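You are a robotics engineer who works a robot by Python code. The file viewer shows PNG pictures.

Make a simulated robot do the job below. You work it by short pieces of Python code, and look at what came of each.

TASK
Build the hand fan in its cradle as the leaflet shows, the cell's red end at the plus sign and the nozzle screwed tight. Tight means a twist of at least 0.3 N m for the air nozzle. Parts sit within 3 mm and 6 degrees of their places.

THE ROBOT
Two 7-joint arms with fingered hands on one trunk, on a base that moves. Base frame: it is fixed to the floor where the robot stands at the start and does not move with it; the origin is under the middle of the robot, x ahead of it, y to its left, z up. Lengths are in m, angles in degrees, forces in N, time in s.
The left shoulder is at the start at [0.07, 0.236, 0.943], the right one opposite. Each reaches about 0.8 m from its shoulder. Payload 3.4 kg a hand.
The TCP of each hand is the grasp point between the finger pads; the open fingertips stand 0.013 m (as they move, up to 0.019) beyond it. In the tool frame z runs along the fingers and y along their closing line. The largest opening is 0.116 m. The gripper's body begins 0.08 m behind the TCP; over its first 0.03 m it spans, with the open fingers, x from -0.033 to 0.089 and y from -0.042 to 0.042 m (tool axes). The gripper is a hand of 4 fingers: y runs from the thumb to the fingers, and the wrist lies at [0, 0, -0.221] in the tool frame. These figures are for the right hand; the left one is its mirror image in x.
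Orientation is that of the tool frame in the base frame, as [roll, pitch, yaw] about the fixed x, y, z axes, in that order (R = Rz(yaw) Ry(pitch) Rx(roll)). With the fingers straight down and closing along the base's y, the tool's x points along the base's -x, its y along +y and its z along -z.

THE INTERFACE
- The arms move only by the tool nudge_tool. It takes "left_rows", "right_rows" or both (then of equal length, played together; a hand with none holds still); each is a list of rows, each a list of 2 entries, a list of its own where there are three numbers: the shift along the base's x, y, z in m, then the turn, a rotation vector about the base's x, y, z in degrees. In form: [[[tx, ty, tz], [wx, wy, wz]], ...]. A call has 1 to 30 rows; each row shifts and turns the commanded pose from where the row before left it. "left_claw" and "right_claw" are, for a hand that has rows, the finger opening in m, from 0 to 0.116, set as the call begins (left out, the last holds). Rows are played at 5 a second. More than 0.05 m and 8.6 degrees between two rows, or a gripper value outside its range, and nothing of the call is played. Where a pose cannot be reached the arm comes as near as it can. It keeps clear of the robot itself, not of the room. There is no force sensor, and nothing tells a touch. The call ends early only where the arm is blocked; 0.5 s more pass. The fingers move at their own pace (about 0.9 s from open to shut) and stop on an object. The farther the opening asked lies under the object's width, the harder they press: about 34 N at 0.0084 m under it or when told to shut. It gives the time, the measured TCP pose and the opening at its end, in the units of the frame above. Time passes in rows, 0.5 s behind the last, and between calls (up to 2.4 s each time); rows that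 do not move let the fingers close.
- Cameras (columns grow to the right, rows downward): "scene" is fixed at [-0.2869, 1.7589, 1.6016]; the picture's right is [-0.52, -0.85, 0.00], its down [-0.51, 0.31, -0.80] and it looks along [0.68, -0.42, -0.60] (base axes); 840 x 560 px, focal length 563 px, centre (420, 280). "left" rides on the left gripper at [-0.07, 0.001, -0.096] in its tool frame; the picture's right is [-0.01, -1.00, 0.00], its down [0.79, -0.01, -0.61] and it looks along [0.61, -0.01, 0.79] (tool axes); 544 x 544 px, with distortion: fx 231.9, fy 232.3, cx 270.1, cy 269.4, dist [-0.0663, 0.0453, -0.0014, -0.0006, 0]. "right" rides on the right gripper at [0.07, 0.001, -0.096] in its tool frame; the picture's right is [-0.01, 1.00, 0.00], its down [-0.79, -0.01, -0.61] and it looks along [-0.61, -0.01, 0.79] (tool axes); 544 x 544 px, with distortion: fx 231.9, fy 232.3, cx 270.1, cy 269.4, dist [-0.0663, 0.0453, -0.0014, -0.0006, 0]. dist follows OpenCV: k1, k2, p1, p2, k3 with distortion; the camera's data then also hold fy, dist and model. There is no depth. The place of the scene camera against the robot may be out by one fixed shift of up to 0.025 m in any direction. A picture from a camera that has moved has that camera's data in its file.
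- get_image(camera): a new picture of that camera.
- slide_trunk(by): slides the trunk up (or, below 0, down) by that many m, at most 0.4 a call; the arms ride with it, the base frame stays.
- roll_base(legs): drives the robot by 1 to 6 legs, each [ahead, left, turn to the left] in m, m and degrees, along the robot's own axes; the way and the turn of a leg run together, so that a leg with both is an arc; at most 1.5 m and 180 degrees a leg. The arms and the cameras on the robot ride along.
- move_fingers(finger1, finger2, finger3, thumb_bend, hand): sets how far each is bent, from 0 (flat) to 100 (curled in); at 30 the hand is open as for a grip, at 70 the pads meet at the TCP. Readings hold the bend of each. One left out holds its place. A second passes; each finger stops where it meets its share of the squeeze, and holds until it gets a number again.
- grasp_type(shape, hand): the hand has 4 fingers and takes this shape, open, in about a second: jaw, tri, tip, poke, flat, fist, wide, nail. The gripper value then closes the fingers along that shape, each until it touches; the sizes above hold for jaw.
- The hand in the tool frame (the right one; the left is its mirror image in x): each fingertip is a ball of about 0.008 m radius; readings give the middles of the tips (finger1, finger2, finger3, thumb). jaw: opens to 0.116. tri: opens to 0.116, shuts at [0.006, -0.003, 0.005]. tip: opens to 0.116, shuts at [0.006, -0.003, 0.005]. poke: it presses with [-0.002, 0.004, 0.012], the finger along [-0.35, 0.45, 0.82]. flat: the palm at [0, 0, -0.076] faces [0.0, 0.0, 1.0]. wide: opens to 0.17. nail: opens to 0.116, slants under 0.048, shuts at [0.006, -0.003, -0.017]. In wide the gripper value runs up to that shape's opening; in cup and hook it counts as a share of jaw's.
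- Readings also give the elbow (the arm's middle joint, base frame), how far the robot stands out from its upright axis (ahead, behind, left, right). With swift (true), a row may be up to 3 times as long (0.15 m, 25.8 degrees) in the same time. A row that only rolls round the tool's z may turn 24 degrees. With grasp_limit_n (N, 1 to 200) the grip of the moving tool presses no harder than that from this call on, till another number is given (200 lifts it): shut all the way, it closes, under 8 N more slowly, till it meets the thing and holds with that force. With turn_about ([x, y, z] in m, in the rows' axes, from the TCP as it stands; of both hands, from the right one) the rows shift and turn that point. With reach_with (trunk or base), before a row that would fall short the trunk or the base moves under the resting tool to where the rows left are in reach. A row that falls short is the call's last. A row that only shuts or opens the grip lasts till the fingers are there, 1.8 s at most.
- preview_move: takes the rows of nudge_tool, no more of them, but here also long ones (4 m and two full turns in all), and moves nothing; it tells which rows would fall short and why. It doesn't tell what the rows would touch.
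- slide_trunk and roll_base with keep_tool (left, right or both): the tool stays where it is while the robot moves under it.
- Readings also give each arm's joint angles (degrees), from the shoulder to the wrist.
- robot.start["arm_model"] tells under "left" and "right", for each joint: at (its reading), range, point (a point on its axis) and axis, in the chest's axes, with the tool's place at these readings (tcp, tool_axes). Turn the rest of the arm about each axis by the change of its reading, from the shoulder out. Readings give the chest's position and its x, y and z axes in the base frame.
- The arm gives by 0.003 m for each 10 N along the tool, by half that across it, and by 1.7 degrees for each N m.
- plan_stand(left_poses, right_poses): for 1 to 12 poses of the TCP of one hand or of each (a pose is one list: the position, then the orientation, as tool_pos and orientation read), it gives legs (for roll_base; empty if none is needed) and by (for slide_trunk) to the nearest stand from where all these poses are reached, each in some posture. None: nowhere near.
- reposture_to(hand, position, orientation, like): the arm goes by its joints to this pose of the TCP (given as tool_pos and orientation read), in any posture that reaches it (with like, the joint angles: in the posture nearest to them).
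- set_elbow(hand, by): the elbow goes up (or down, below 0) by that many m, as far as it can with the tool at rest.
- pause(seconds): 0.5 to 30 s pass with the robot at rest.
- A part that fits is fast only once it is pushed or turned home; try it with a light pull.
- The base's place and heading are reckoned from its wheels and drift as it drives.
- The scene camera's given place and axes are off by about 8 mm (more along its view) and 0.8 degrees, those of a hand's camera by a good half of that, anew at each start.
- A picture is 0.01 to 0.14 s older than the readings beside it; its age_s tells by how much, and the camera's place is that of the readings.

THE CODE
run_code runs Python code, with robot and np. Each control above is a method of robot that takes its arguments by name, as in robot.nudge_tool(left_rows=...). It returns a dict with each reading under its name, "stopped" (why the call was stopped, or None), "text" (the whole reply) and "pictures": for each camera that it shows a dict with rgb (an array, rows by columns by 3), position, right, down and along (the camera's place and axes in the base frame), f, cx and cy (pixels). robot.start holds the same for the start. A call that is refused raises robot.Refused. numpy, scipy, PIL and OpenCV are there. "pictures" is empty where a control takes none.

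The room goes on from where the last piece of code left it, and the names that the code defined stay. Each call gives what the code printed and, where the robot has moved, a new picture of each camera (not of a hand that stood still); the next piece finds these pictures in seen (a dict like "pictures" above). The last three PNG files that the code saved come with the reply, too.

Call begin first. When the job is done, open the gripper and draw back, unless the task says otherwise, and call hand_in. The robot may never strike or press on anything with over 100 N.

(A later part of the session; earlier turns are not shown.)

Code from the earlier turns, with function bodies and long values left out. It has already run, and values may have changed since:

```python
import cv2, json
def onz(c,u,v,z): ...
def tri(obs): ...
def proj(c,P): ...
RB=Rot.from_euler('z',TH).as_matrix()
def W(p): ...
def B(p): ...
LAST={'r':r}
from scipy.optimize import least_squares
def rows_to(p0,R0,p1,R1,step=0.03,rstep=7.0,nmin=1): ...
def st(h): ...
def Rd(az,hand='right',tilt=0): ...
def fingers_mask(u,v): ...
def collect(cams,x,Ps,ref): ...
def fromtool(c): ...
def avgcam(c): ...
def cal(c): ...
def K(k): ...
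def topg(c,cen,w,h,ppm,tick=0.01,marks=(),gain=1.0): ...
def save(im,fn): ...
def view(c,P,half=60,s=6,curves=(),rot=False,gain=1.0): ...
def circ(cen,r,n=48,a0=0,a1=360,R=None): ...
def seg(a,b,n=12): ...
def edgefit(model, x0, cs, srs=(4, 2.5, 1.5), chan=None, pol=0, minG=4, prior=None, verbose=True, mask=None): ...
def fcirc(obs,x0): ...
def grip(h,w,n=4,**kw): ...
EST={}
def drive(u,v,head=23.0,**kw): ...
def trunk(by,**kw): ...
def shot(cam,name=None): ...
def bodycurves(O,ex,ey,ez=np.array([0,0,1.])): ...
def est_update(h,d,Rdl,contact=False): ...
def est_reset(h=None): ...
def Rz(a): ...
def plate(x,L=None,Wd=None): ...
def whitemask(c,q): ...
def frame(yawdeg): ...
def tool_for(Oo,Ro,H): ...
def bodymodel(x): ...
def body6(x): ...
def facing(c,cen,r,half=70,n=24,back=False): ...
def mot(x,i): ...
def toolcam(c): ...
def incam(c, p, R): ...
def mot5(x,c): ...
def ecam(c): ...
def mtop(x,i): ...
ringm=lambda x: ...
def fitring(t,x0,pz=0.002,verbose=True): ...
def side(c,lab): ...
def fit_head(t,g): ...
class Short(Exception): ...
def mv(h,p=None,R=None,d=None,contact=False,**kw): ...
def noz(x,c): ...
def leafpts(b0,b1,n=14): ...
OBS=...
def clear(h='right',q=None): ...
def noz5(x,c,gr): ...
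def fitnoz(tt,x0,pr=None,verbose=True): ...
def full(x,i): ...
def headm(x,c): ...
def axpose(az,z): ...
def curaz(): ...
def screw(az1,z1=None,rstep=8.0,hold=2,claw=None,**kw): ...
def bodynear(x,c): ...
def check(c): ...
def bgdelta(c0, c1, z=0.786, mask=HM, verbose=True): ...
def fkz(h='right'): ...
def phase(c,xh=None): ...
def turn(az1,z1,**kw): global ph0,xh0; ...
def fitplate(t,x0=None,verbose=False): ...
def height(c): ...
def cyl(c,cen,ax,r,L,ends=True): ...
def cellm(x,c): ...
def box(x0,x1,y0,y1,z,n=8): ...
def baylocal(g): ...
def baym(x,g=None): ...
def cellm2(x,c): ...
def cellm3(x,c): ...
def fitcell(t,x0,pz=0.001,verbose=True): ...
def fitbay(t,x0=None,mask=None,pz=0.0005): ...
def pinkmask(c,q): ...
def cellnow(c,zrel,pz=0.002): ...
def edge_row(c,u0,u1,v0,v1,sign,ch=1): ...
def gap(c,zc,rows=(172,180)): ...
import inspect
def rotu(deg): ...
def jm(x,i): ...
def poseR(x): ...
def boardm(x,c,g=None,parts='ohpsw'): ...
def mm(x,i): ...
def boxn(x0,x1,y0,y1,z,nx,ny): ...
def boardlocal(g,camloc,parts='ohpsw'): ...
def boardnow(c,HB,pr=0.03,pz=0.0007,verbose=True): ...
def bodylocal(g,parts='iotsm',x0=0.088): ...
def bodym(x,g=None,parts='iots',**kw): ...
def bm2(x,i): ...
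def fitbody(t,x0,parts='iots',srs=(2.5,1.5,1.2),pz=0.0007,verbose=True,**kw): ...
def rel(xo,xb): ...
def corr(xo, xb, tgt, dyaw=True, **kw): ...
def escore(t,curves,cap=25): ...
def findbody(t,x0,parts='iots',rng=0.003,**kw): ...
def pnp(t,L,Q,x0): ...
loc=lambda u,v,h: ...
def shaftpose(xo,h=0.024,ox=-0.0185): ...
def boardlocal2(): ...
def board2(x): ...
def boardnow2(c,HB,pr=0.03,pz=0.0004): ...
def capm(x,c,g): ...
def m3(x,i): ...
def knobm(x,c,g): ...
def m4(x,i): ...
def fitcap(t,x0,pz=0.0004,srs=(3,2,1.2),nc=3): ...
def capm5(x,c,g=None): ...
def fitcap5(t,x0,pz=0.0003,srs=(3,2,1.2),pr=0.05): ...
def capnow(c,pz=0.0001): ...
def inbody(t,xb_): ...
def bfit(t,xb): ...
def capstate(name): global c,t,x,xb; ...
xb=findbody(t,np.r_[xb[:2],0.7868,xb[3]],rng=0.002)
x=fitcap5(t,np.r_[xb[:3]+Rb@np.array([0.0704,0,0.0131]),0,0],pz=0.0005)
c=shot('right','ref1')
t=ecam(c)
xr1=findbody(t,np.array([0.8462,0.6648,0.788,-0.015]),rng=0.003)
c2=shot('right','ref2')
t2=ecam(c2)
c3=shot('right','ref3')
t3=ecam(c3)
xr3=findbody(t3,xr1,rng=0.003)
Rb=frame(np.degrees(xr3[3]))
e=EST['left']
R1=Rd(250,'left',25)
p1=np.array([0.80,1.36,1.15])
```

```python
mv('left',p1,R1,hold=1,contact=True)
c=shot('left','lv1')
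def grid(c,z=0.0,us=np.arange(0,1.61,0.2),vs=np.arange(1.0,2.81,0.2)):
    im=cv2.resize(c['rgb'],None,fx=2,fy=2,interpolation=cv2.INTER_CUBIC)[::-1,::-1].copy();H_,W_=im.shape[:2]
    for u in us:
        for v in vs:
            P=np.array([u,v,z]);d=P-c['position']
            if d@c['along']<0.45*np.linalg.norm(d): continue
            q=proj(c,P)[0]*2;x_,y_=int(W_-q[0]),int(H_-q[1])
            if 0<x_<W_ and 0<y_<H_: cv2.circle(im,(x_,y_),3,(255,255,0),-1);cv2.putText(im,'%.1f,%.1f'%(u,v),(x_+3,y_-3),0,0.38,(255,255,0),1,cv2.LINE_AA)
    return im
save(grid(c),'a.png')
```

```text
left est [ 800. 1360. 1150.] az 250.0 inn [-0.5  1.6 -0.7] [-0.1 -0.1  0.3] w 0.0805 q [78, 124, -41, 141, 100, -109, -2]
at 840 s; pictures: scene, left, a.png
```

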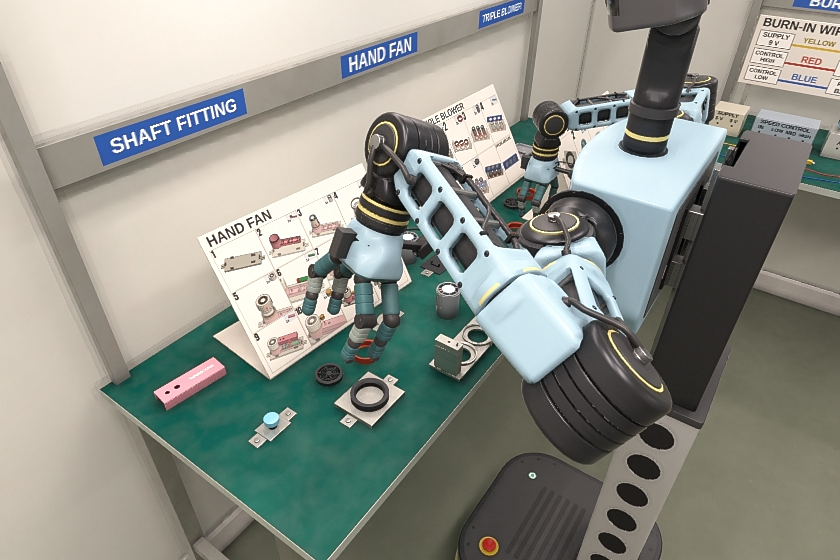

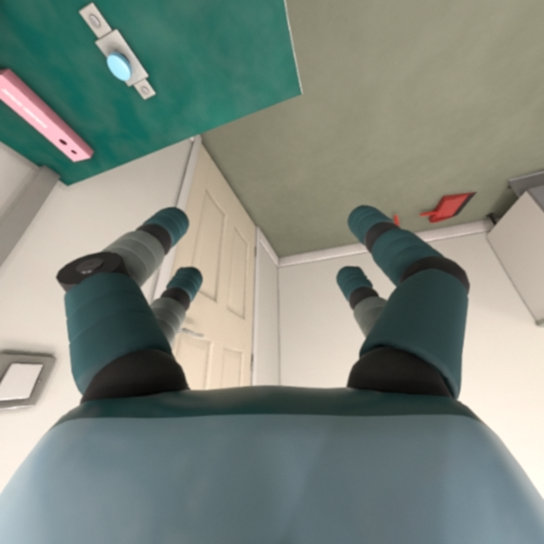

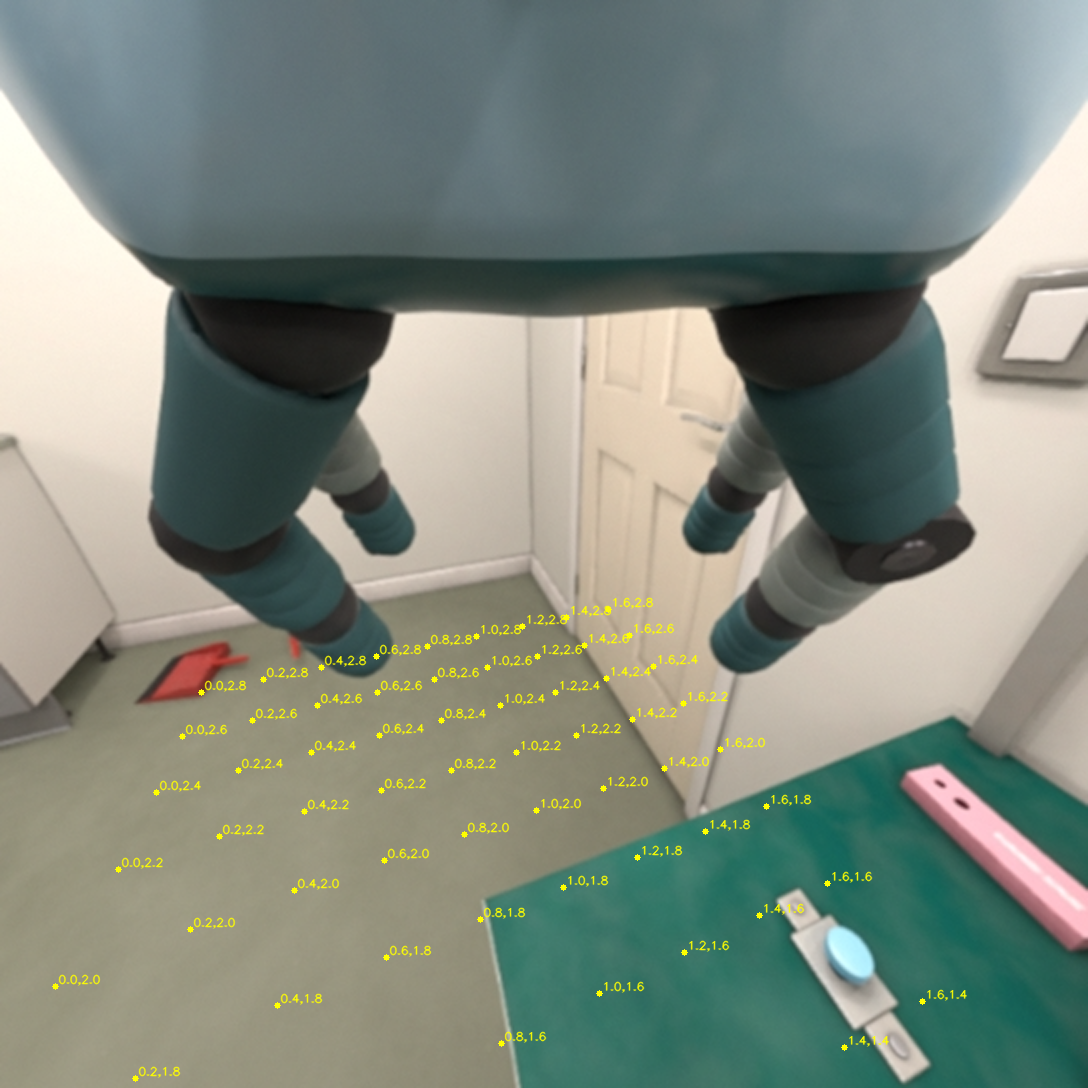

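```python
mv('left',np.array([0.897,1.237,1.12]),Rd(180,'left'),contact=True)
mv('right',np.array([0.90,0.60,1.00]),Rd(180))
mv('right',np.array([0.90,0.62,1.12]),Rd(180));clear()
r=drive(0.44,0.90);print(r['stopped'],r['robot x, y, heading'])
r=drive(0.44,1.80);print(r['stopped'],r['robot x, y, heading'])
st('right');st('left')
```

```text
left est [ 897. 1237. 1120.] az 180.0 inn [-1.  -0.6  0.3] [0.3 0.  0.2] w 0.0805 q [12, 108, 12, 125, 118, -98, -52]
right est [900.3 599.6 999.8] az 180.0 inn [ 1.1 -1.3 -0.7] [-0.  -0.1 -0.2] w 0.0591 q [88, 87, -82, 134, 94, -94, -42]
right est [ 900.2  620.1 1119.7] az 180.0 inn [ 0.6  0.4 -0.9] [ 0.2 -0.1  0.1] w 0.0591 q [99, 76, -69, 127, 111, -112, -35]
  clear: upper 224(SF), fore 225(SF), hand 214(SF), cam 274(SF) elbow [0.717 0.406 1.217]
base [0.4475 0.9075 0.    ] 22.7
None [0.0573, 1.0102, 22.7]
base [0.433  1.7932 0.    ] 22.8
None [-0.3021, 1.8198, 22.8]
right B [0.7719 1.5072 1.1187] az 180.0 z [ 0.002  0.002 -1.   ] w 0.0591 q [99.3, 76.2, -69.3, 126.9, 110.6, -111.7, -35.1] t 851.6
left B [0.7683 2.1259 1.1198] az 180.3 z [ 0.002  0.005 -1.   ] w 0.0805 q [11.8, 107.5, 11.3, 125.3, 117.6, -98.2, -52.3] t 851.6
at 852 s; pictures: scene, right, left
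```

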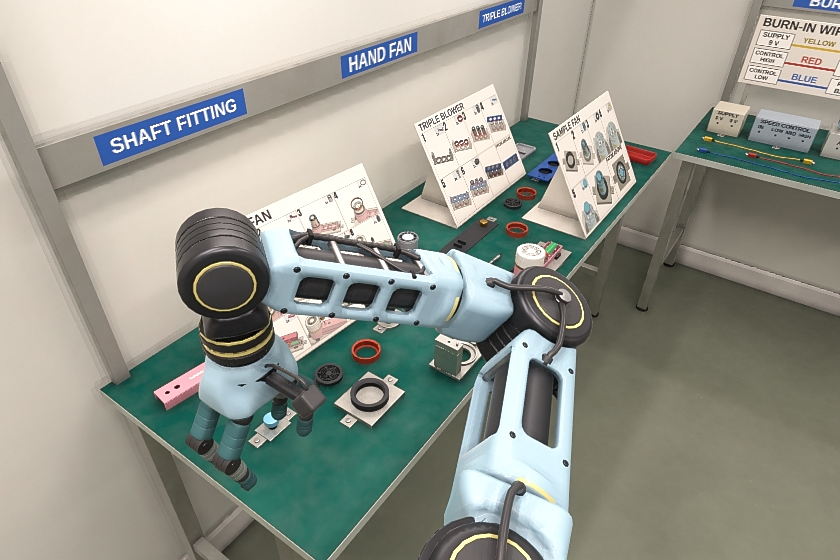

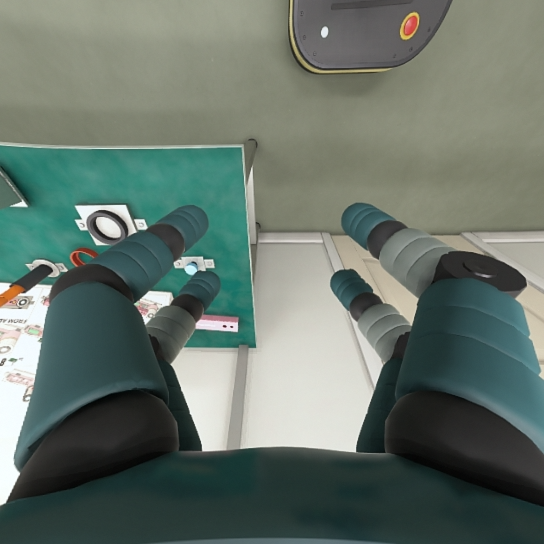

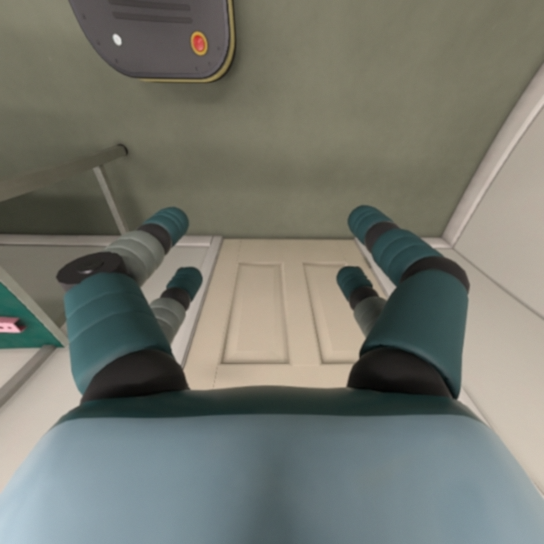

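```python
c=shot('right','cv0')
print('table corner',onz(c,243,146,0.78),'leg foot',onz(c,252,143,0.0),'base right',onz(c,289,10,0.2),'cover',onz(c,238,324,0.79), 'wall',onz(c,300,233,0))
r=drive(0.76,1.80);print(r['stopped'],r['robot x, y, heading'])
st('right');st('left')
c=shot('right','cv1')
save(topg(c,np.array([1.2,1.38,0.78]),0.4,0.4,2200,tick=0.02),'a.png')
```

```text
table corner [0.7788 1.4597 0.78  ] leg foot [0.8978 1.4154 0.    ] base right [0.5241 1.5656 0.2   ] cover [1.2247 1.4043 0.79  ] wall [1.3807 1.665  0.    ]
base [0.7578 1.7958 0.    ] 22.8
None [-0.0041, 1.9491, 22.8]
right B [1.1017 1.5153 1.1183] az 180.0 z [ 0.002  0.    -1.   ] w 0.0591 q [99.3, 76.2, -69.3, 127.0, 110.6, -111.7, -35.1] t 854.8
left B [1.0965 2.1351 1.1206] az 180.3 z [ 0.002  0.003 -1.   ] w 0.0805 q [11.9, 107.5, 11.3, 125.4, 117.6, -98.2, -52.2] t 854.8
at 855 s; pictures: scene, right, left, a.png
```

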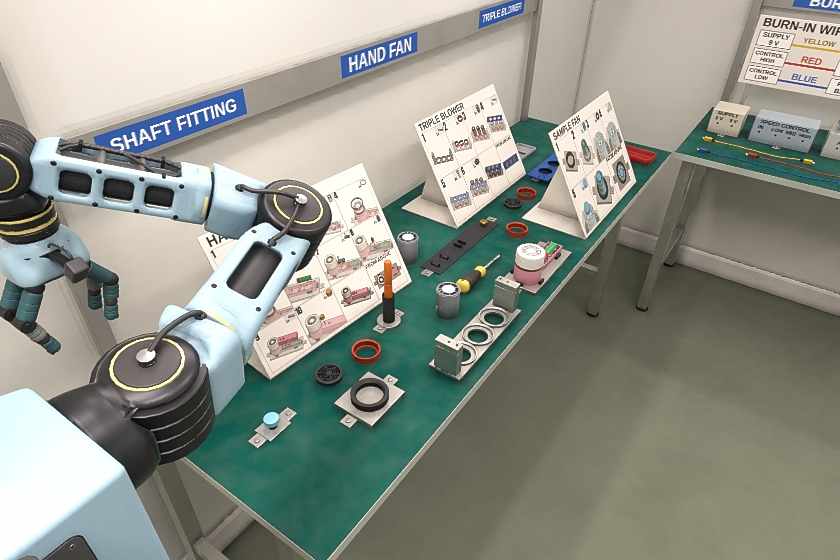

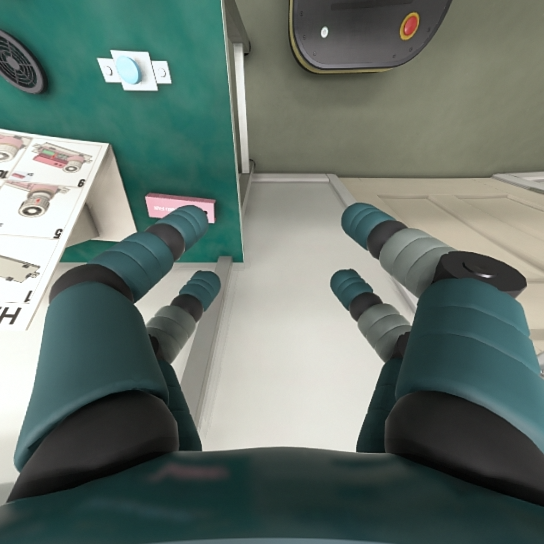

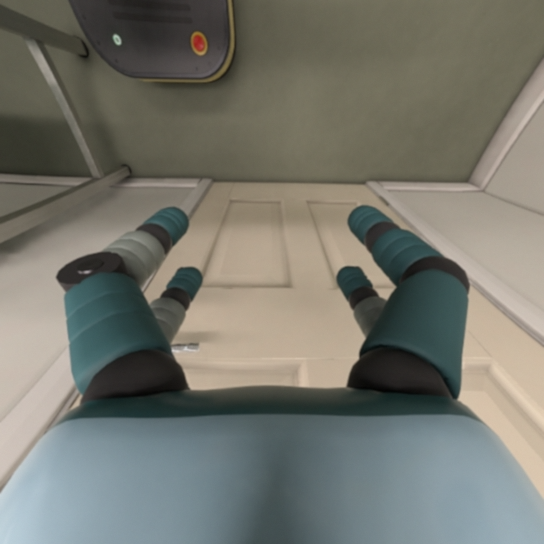

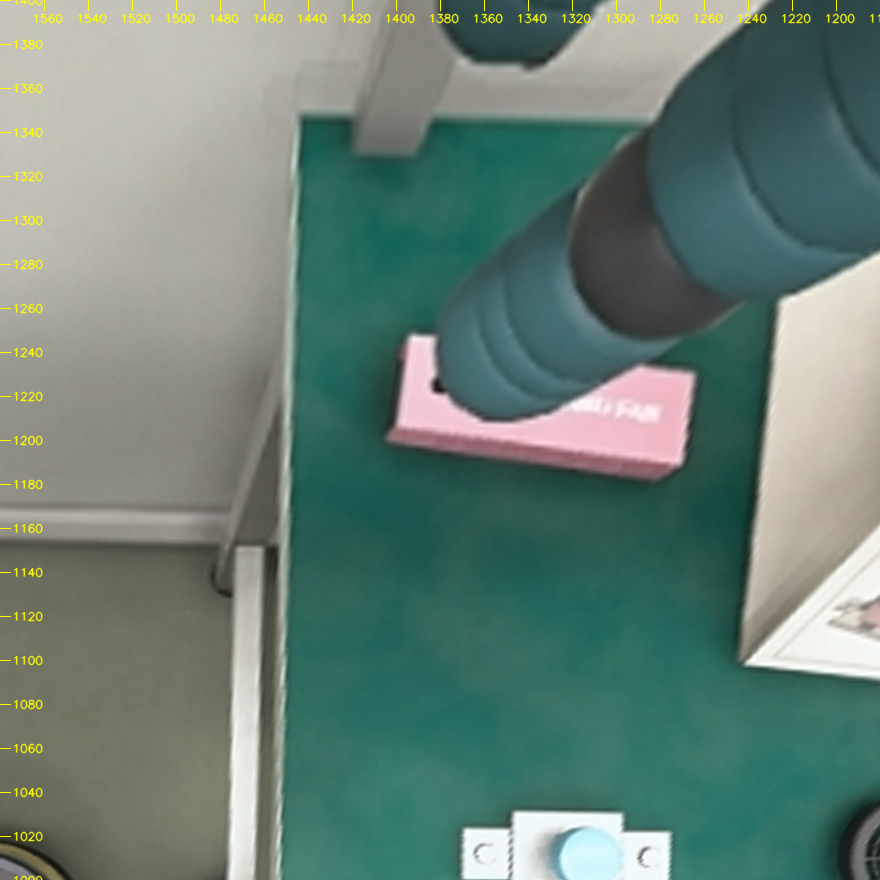

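```python
print({k:(v.min(0).round(3),v.max(0).round(3)) for k,v in OBS.items()})
mv('right',np.array([1.12,1.40,1.02]),Rd(180),claw=0.09,hold=3)
c2=shot('right','cv2');clear()
mv('right',np.array([1.17,1.385,0.89]),Rd(180),hold=3)
c3=shot('right','cv3');clear()
save(c2['rgb'],'a.png')
save(view(ecam(c3),np.array([1.21,1.34,0.79]),(110,60),5),'b.png')
```

```text
{'SF': (array([ 0.797, -0.02 ,  0.781]), array([0.949, 0.41 , 1.045])), 'TB': (array([1.11 , 0.135, 0.781]), array([1.262, 0.563, 1.045])), 'HF': (array([1.072, 0.842, 0.781]), array([1.252, 1.268, 1.045])), 'tool': (array([1.023, 0.993, 0.8  ]), array([1.023, 0.993, 0.945])), 'rail': (array([ 1.33, -0.3 ,  1.19]), array([1.33, 1.48, 1.26]))}
right est [1120.3 1400.7 1020.2] az 180.0 inn [0.6 1.2 0.3] [ 0. -0.  0.] w 0.089 q [86, 94, -77, 121, 95, -98, -63]
  clear: upper 364(tool), fore 157(rail), hand 143(HF), cam 228(HF) elbow [0.838 1.286 1.199]
right est [1168.7 1384.6  890.6] az 180.0 inn [-2.9 -0.9  1.2] [ 0.  -0.1  0. ] w 0.089 q [72, 84, -86, 107, 84, -78, -67]
  clear: upper 322(HF), fore 103(HF), hand 71(HF), cam 133(HF) elbow [0.883 1.291 1.178]
at 858 s; pictures: scene, right, a.png, b.png
```

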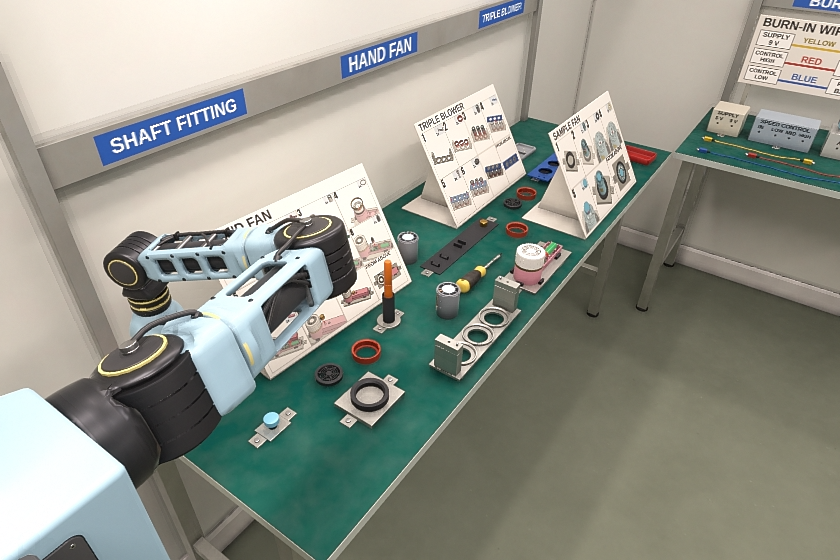

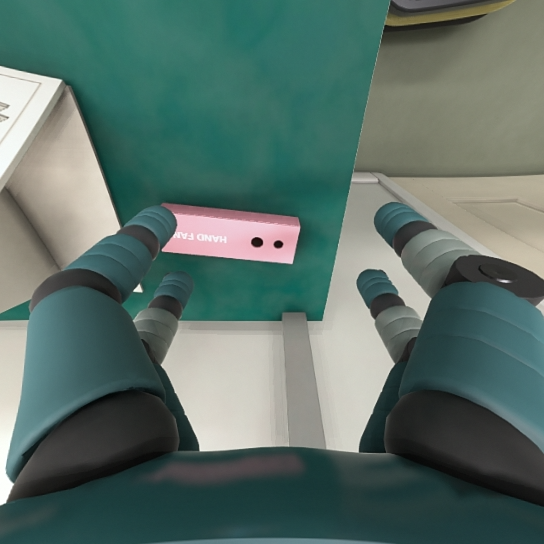

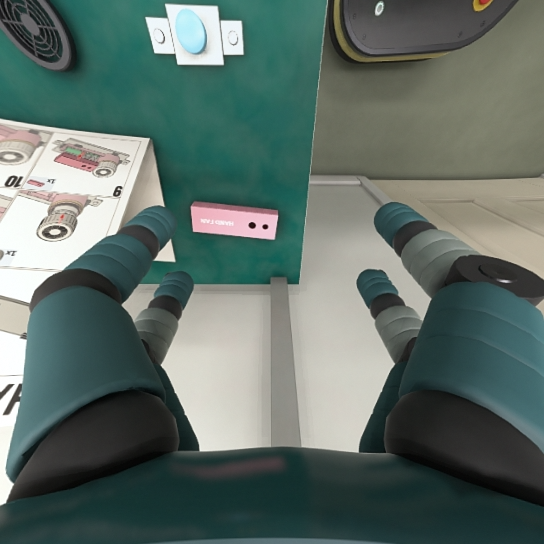

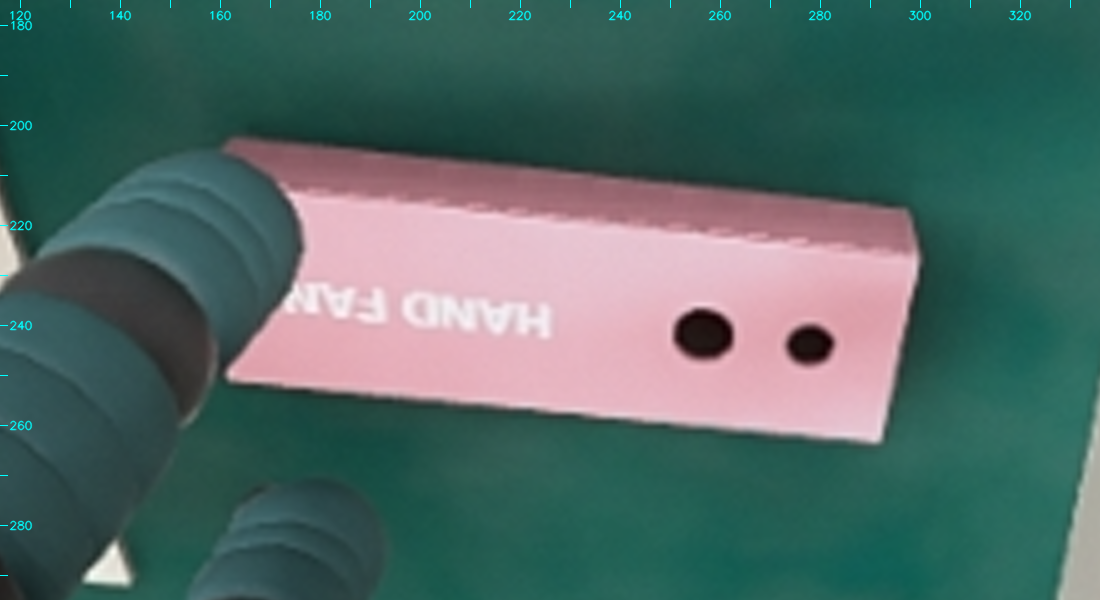

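```python
t1,t2,t3=[ecam(K(k)) for k in('cv1','cv2','cv3')]
lc,_=tri([(t1,107,143),(t2,151,138),(t3,66,84)]);print('leaflet corner',lc,_,'plate',tri([(t2,175,261),(t3,142,292)]))
HF0=OBS['HF'].copy();bot=HF0[HF0[:,2]<0.785];old=bot[bot[:,1].argmax()];print(old)
OBS['HF']=HF0+[lc[0]-old[0],lc[1]-old[1],0]
print('top corner px pred',proj(t1,OBS['HF'][(OBS['HF'][:,2]+OBS['HF'][:,1]).argmax()]))
mv('right',np.array([1.20,1.345,0.875]),Rd(180),claw=0.11,hold=3);clear()
c4=shot('right','cv4');t4=ecam(c4)
h1,_=tri([(t2,265.3,226.7),(t3,278,243.8)]);h2,_=tri([(t2,251.8,225.3),(t3,256.7,241.6)]);print(h1,h2)
save(view(t4,np.array([1.21,1.34,0.79]),(110,60),5),'b.png')
```

```text
leaflet corner [1.0972 1.2479 0.786 ] [0.00376907303922985, 0.0017281238266903581, 0.0023291762091431035] plate (array([1.2876, 1.2267, 0.7822]), [0.00026458004545381263, 0.00026458004545371023])
[1.1   1.268 0.781]
top corner px pred [[ 43.9115 331.6226]]
right est [1200.2 1344.5  875.2] az 180.0 inn [ 0.4 -1.3  0.7] [ 0.  -0.1  0. ] w 0.1104 q [71, 79, -85, 93, 86, -76, -76]
  clear: upper 298(HF), fore 62(HF), hand 43(HF), cam 92(HF) elbow [0.906 1.297 1.169]
[1.2212 1.3881 0.7887] [1.2199 1.3674 0.7859]
at 859 s; pictures: scene, right, b.png
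```

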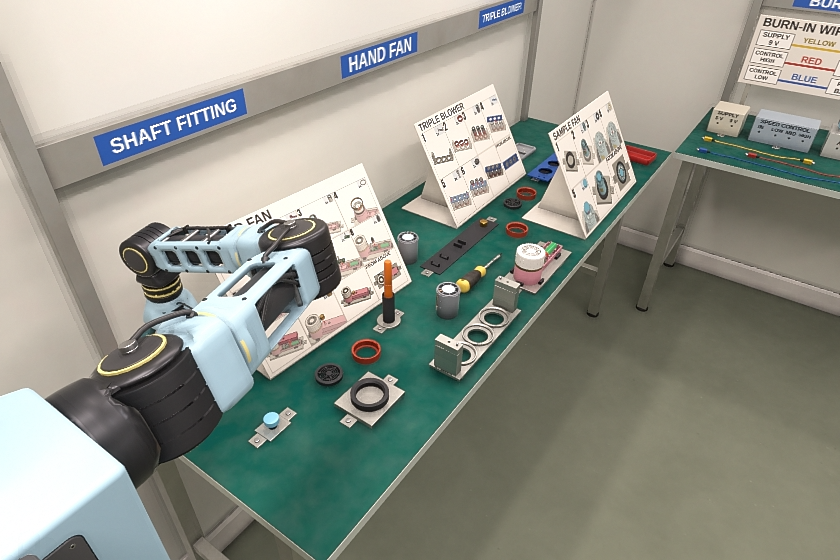

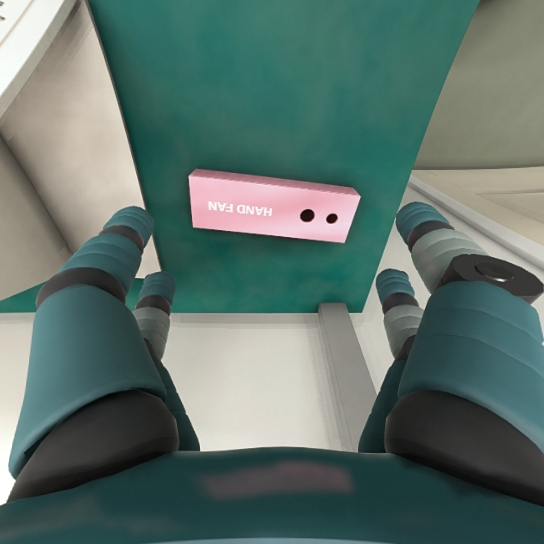

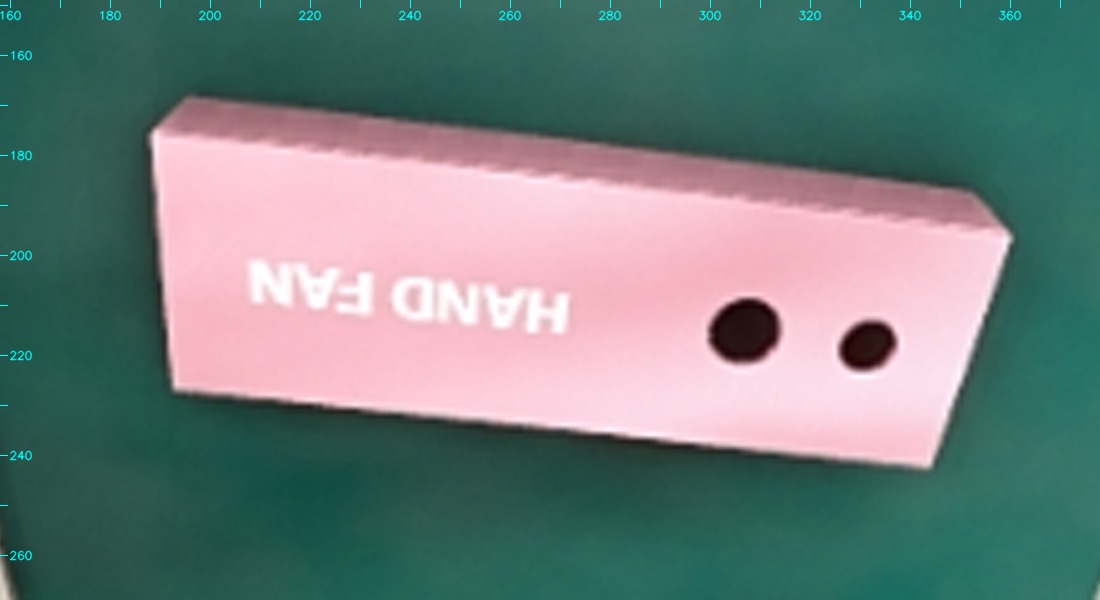

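```python
CV=dict(x0=-.0165,x1=.107,w=.01975,H=.019,r1=.004,x2=.0193,r2=.0053)
def coverlocal(g,camloc,parts='thb'):
    out=[]
    if 't' in parts: out+=boxn(g['x0'],g['x1'],-g['w'],g['w'],g['H'],40,16)
    if 'h' in parts: out+=[circ([0,0,g['H']],g['r1'],20),circ([g['x2'],0,g['H']],g['r2'],24)]
    if 'b' in parts:
        s=np.sign(camloc[1]);out+=[seg([g['x0'],s*g['w'],0],[g['x1'],s*g['w'],0],40)]
    return out
def coverm(x,c,g=None,parts='thb'):
    g=CV if g is None else g;R=poseR(x);o=np.array(x[:3])
    return [o+cu@R.T for cu in coverlocal(g,R.T@(c['position']-o),parts)]
A=onz(t4,331.5,218,0.799);Bq=onz(t4,307,215,0.799);print(A,Bq,onz(t4,188.2,175.5,0.799),onz(t4,360.3,196.5,0.799),onz(t4,344.3,242.6,0.799),onz(t4,192.6,226.8,0.799))
cs=[t4,t3,t2];ck=list(CV);n=len(ck)
def mc(x,i):
    g=dict(zip(ck,x[4:4+n]));return coverm(np.r_[x[:3]+x[4+n+3*i:7+n+3*i],x[3]],cs[i],g)
x0=np.r_[A[:2],0.780,np.radians(-6.5),[CV[k] for k in ck],np.zeros(9)]
xf=edgefit(mc,x0,cs,srs=(6,4,2,1.2),minG=10,prior=lambda x:np.r_[x[4+n:]/0.0007,(x[6]-0.01975)/0.00005],verbose=False)
print(xf[:4],{k:round(float(v)*1000,2) for k,v in zip(ck,xf[4:4+n])});print((xf[4+n:].reshape(-1,3)*1000).round(1))
save(np.vstack([view(cs[i],np.array([1.21,1.34,0.79]),(110,45),4,curves=mc(xf,i)) for i in range(3)]),'b.png')
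```

```text
[1.2142 1.3892 0.799 ] [1.2114 1.3701 0.799 ] [1.1799 1.2858 0.799 ] [1.1974 1.4081 0.799 ] [1.2365 1.4029 0.799 ] [1.2194 1.2801 0.799 ]
[ 1.2126  1.388   0.7846 -0.1386] {'x0': -16.18, 'x1': 105.63, 'w': 19.75, 'H': 17.96, 'r1': 4.05, 'x2': 19.0, 'r2': 5.18}
[[ 0.4  0.4 -0.8]
 [-0.  -0.   0.1]
 [-0.7 -0.2  3.3]]
at 859 s; pictures: b.png
```

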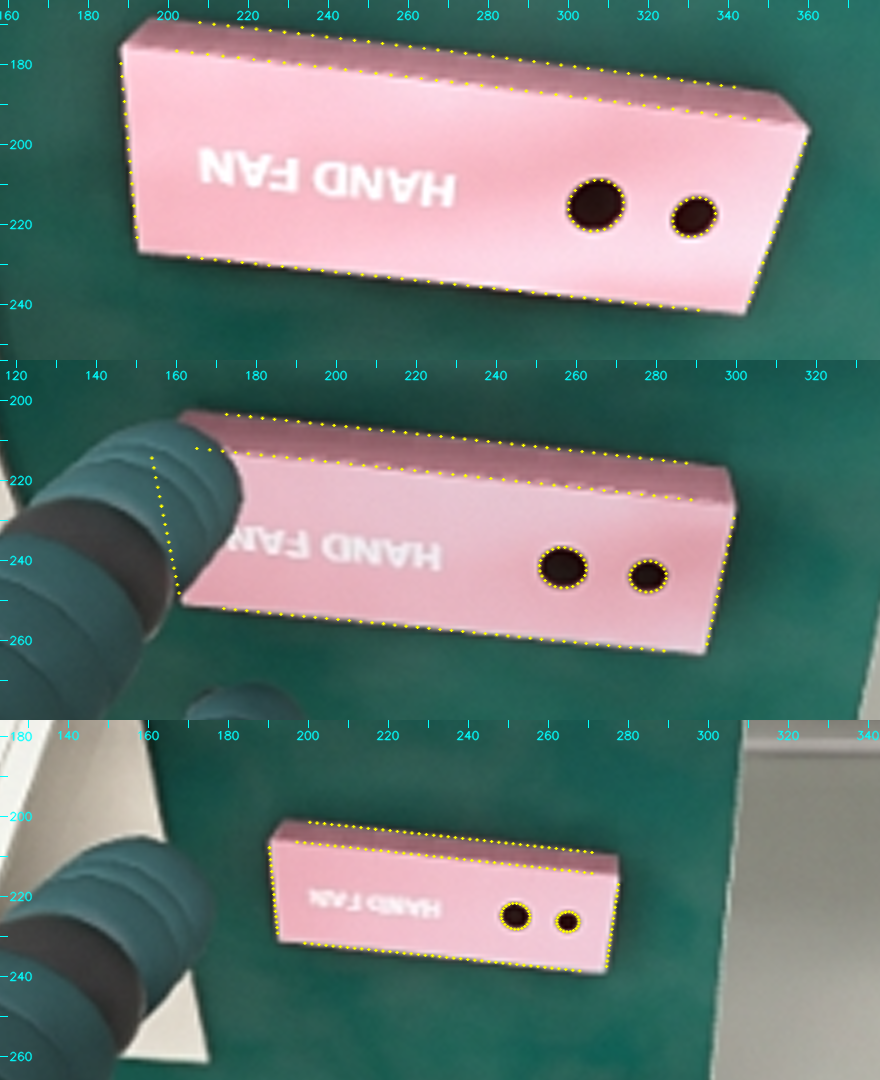

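```python
CV.update(x0=-.0164,x1=.1067,w=.0199,H=.0183,r1=.0041,x2=.0192,r2=.0052)
xcv=edgefit(lambda x,i:coverm(x,t4),np.r_[xf[:2],0.782,xf[3]],[t4],srs=(3,2,1.2),minG=10)
azc=270+np.degrees(xcv[3]);Rc=frame(np.degrees(xcv[3]));pg=xcv[:3]+Rc@np.array([0.036,0,0.015]);print(pg,azc)
mv('right',np.array([1.205,1.385,0.885]),Rd(180),claw=0.062,grasp_limit_n=15)
mv('right',np.array([1.208,1.385,0.885]),Rd(azc));clear()
mv('right',np.r_[pg[:2]+[0.001,0.008],0.85],Rd(azc),step=0.012,hold=3);clear()
c=shot('right','cv5');t=ecam(c)
xcv=edgefit(lambda x,i:coverm(x,t,parts='th'),xcv,[t],srs=(5,3,2,1.2),minG=10)
save(view(t,(272,200),(130,180),3,curves=coverm(xcv,t,parts='th')),'b.png')
```

```text
fit [ 1.2139  1.3888  0.7818 -0.1387] n 196 mad 0.08
[1.2089 1.3532 0.7968] 262.052964388581
right est [1205.1 1385.   884.7] az 180.0 inn [ 0.3  0.1 -1. ] [-0.1 -0.1 -0. ] w 0.0688 q [76, 77, -89, 98, 85, -78, -68]
right est [1208.3 1385.3  884.3] az 262.0 inn [ 0.8  0.9 -1.8] [ 0.   0.3 -0.1] w 0.0611 q [77, 76, -90, 97, 85, -78, -151]
  clear: upper 286(HF), fore 93(rail), hand 86(HF), cam 36(HF) elbow [0.922 1.302 1.171]
right est [1209.9 1361.5  850.2] az 262.1 inn [0.2 1.2 0.7] [ 0.1 -0.3  0.4] w 0.0611 q [73, 76, -91, 92, 85, -72, -156]
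  clear: upper 282(HF), fore 67(HF), hand 62(HF), cam 11(HF) elbow [0.922 1.303 1.164]
fit [ 1.216   1.3879  0.7812 -0.1467] n 156 mad 0.19
at 865 s; pictures: scene, right, b.png
```

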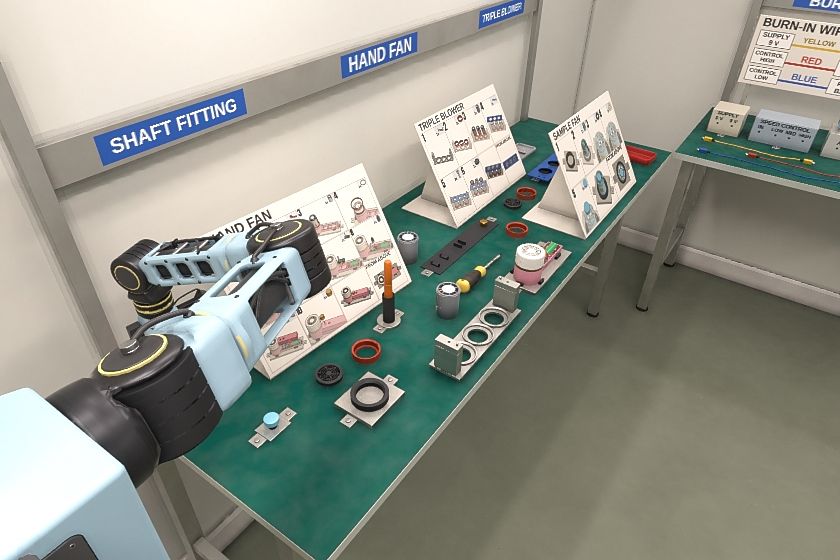

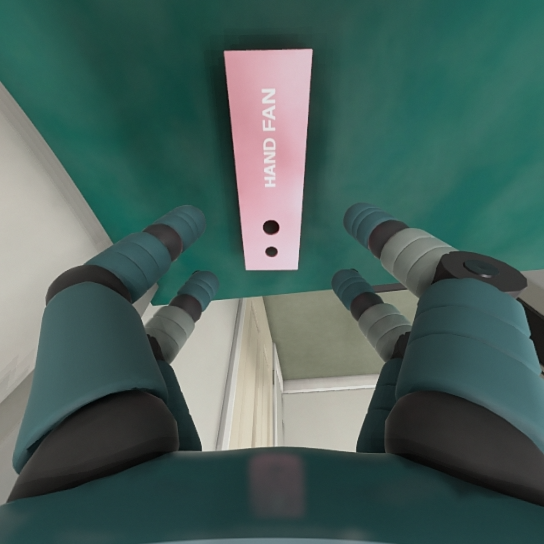

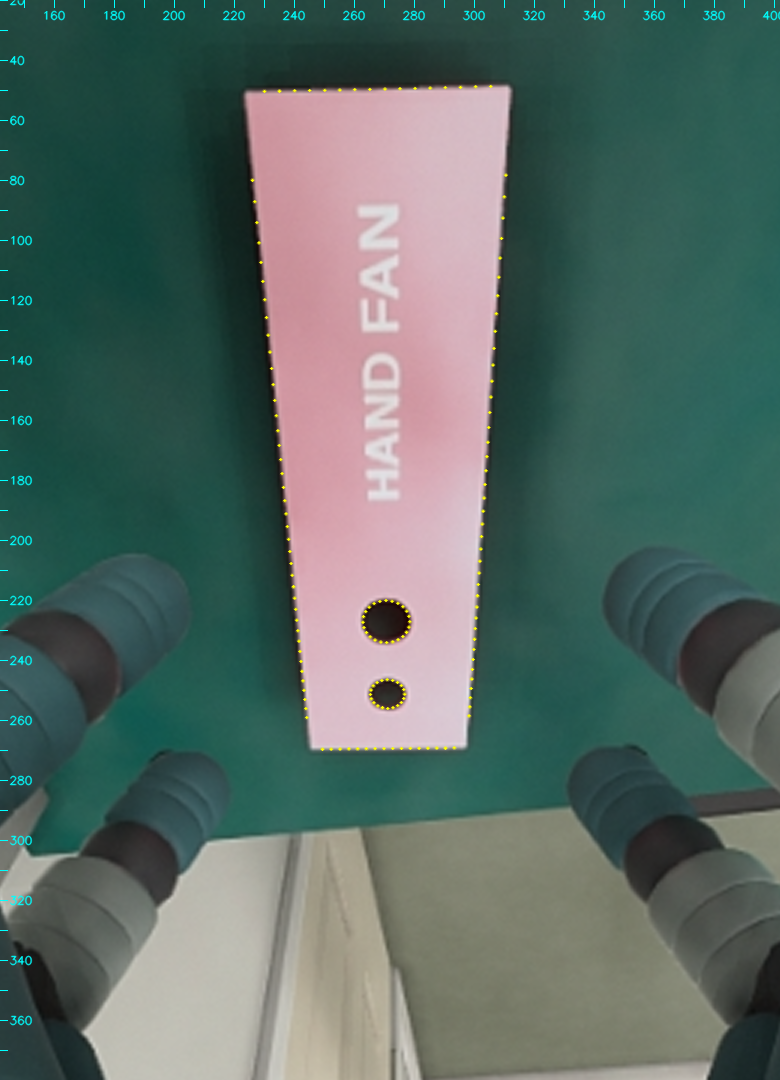

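```python
obs=[(t1,28,330),(t1,107,143),(t2,151,138),(t2,121,232),(t3,66,84),(t3,0,191),(t4,0,116),(t4,82,0)]
def res(x):
    o=[]
    for c_,u,v in obs:
        ray=onz(c_,u,v,0.7)-c_['position'];ray/=np.linalg.norm(ray);d=np.array([x[2],x[3],1.]);n_=np.cross(ray,d);n_/=np.linalg.norm(n_)
        o.append((np.array([x[0],x[1],0.782])-c_['position'])@n_)
    return np.array(o)
s=least_squares(res,[1.097,1.248,0.57,-0.05]);print(s.x,(s.fun*1000).round(1))
edge=np.array([[s.x[0]+s.x[2]*h,s.x[1]+s.x[3]*h,0.782+h] for h in np.linspace(0,0.265,54)]);print(edge[::9].round(3))
ed0=OBS['HF'][np.argsort(-OBS['HF'][:,1])[:200]];print(OBS['HF'][(OBS['HF'][:,2]+OBS['HF'][:,1]).argmax()])
Rc=frame(np.degrees(xcv[3]))
for gx in (0.025,0.03,0.036):
    pg=xcv[:3]+Rc@np.array([gx,0,0.015])
    for dz in (0,0.03,0.06):
        cam=pg+[0,0,dz]+Rd(270+np.degrees(xcv[3]))@[0.075,0,-0.105];print(gx,dz,round((np.linalg.norm(edge-cam,axis=1).min()-0.028)*1000),end='; ')
    print()
```

```text
[1.1025 1.242  0.4996 0.0152] [-1.1 -4.1  1.6  1.6 -0.2  0.8  0.8  0.8]
[[1.102 1.242 0.782]
 [1.125 1.243 0.827]
 [1.147 1.243 0.872]
 [1.17  1.244 0.917]
 [1.192 1.245 0.962]
 [1.215 1.245 1.007]]
[1.2492 1.2479 1.045 ]
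0.025 0 29; 0.025 0.03 22; 0.025 0.06 17; 
0.03 0 25; 0.03 0.03 17; 0.03 0.06 12; 
0.036 0 20; 0.036 0.03 11; 0.036 0.06 6;
at 865 s; pictures: none, as the robot has not moved
```

```python
azc=270+np.degrees(xcv[3]);pg=xcv[:3]+Rc@np.array([0.028,0,0.0155])
mv('right',np.r_[pg[:2],0.825],Rd(azc),step=0.012,claw=0.054)
mv('right',pg,Rd(azc),step=0.008,hold=3);clear()
c=shot('right','cv6');t=ecam(c);print(c['tips'])
xcv=edgefit(lambda x,i:coverm(x,t,parts='th'),xcv,[t],srs=(5,3,2,1.2),minG=10)
print('in tool',c['eR'].T@(xcv[:3]-c['ep'])*1000,'yaw diff',270+np.degrees(xcv[3])-azc)
save(view(t,(272,200),(130,180),3,curves=coverm(xcv,t,parts='th')),'b.png')
```

```text
right est [1211.8 1360.1  825.2] az 261.6 inn [-0.1 -0.1  0.8] [-0.  -0.2  0.1] w 0.053 q [70, 73, -92, 88, 85, -69, -156]
right est [1211.9 1360.2  796.7] az 261.6 inn [ 0.4 -0.  -0.1] [ 0.1 -0.2  0.3] w 0.0533 q [67, 71, -92, 85, 84, -65, -156]
  clear: upper 263(HF), fore 57(HF), hand 60(HF), cam 19(HF) elbow [0.937 1.311 1.147]
[[ 0.0194  0.0333  0.0038]
 [-0.0185  0.035   0.0049]
 [-0.0194 -0.0351  0.004 ]
 [ 0.0186 -0.0356  0.0036]]
fit [ 1.2163  1.388   0.7805 -0.1458] n 133 mad 0.11
in tool [-28.1984  -0.1879  16.2074] yaw diff 0.05191275886835456
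at 867 s; pictures: scene, right, b.png
```

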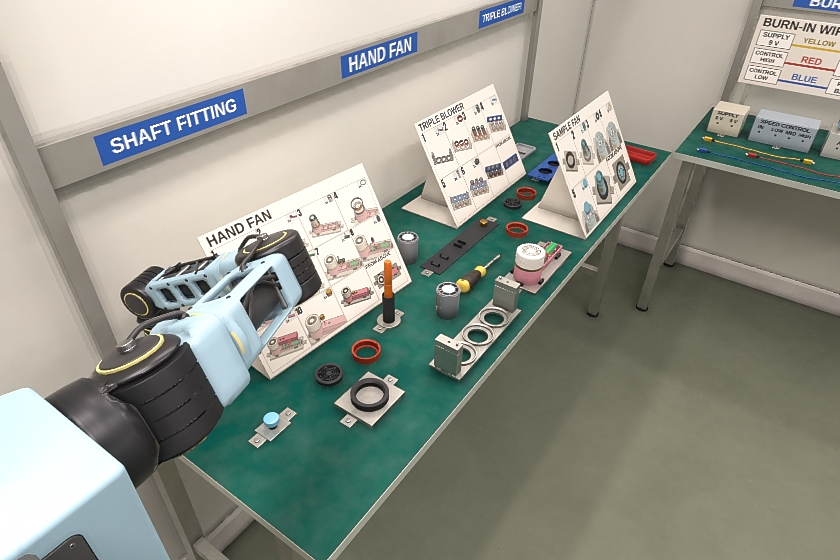

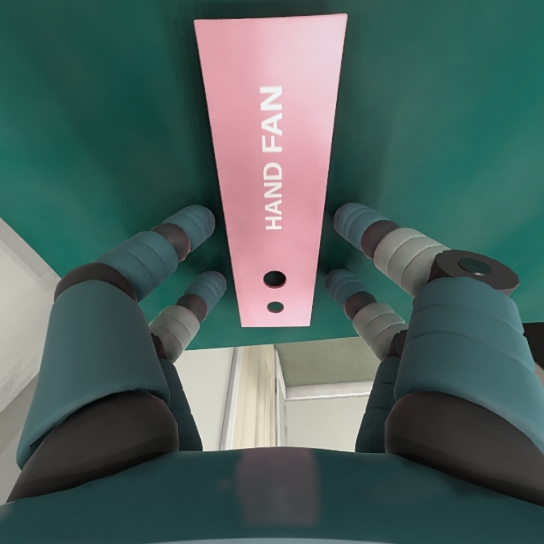

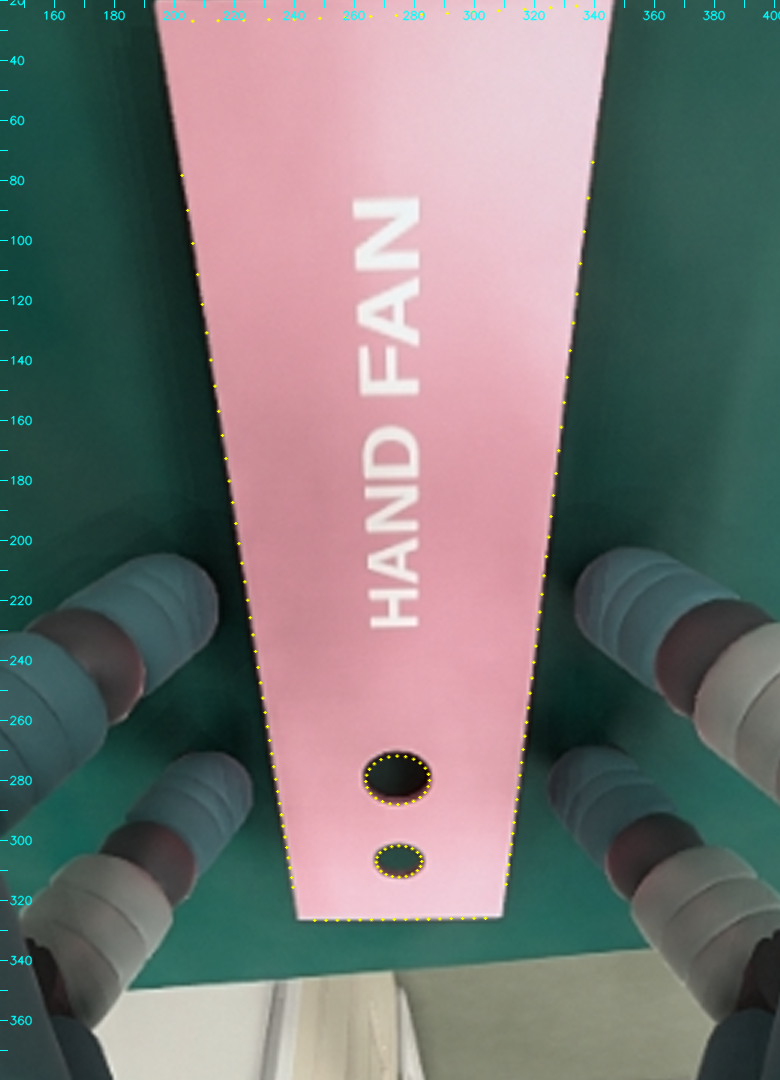

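```python
mv('right',d=[0,0,-0.0015],contact=True)
r=grip('right',0.028,6,grasp_limit_n=15);print(r['right_gripper_width'],r['right_fingertips'])
c0=shot('right','cv7')
mv('right',d=[0.001,0.004,0.02],step=0.006,hold=2)
c=shot('right','cv8');t=ecam(c);print(c['tips'])
x=edgefit(lambda x,i:coverm(x,t,parts='th'),np.r_[xcv[:3]+[0.001,0.004,0.021],xcv[3],0,0],[t],srs=(10,5,3,2,1.2),minG=10,prior=lambda x:x[4:]/0.02)
print('in tool',c['eR'].T@(x[:3]-c['ep'])*1000,np.degrees(x[3:]))
save(view(t,(272,180),(130,180),3,curves=coverm(x,t,parts='th')),'b.png')
```

```text
right est [1211.9 1360.2  795.2] az 261.6 inn [0.4 0.5 0.2] [ 0.2 -0.1  0.2] w 0.0533 q [67, 71, -92, 85, 84, -65, -156]
0.0363 [[0.0182, 0.0263, 0.0039], [-0.0192, 0.0258, 0.0046], [-0.0196, -0.0236, 0.0039], [0.019, -0.0247, 0.0039]]
right est [1213.  1364.1  815.2] az 261.6 inn [ 0.3 -0.2 -0.2] [ 0.2 -0.1  0.2] w 0.0363 q [69, 72, -91, 88, 84, -68, -155]
[[ 0.0182  0.0263  0.0039]
 [-0.0192  0.0258  0.0046]
 [-0.0196 -0.0236  0.0039]
 [ 0.019  -0.0247  0.0039]]
fit [ 1.2167  1.3911  0.8018 -0.1535  0.0036  0.0148] n 156 mad 0.21
in tool [-27.2308   0.3295  13.3406] [-8.7951  0.2045  0.8479]
at 871 s; pictures: scene, right, b.png
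```

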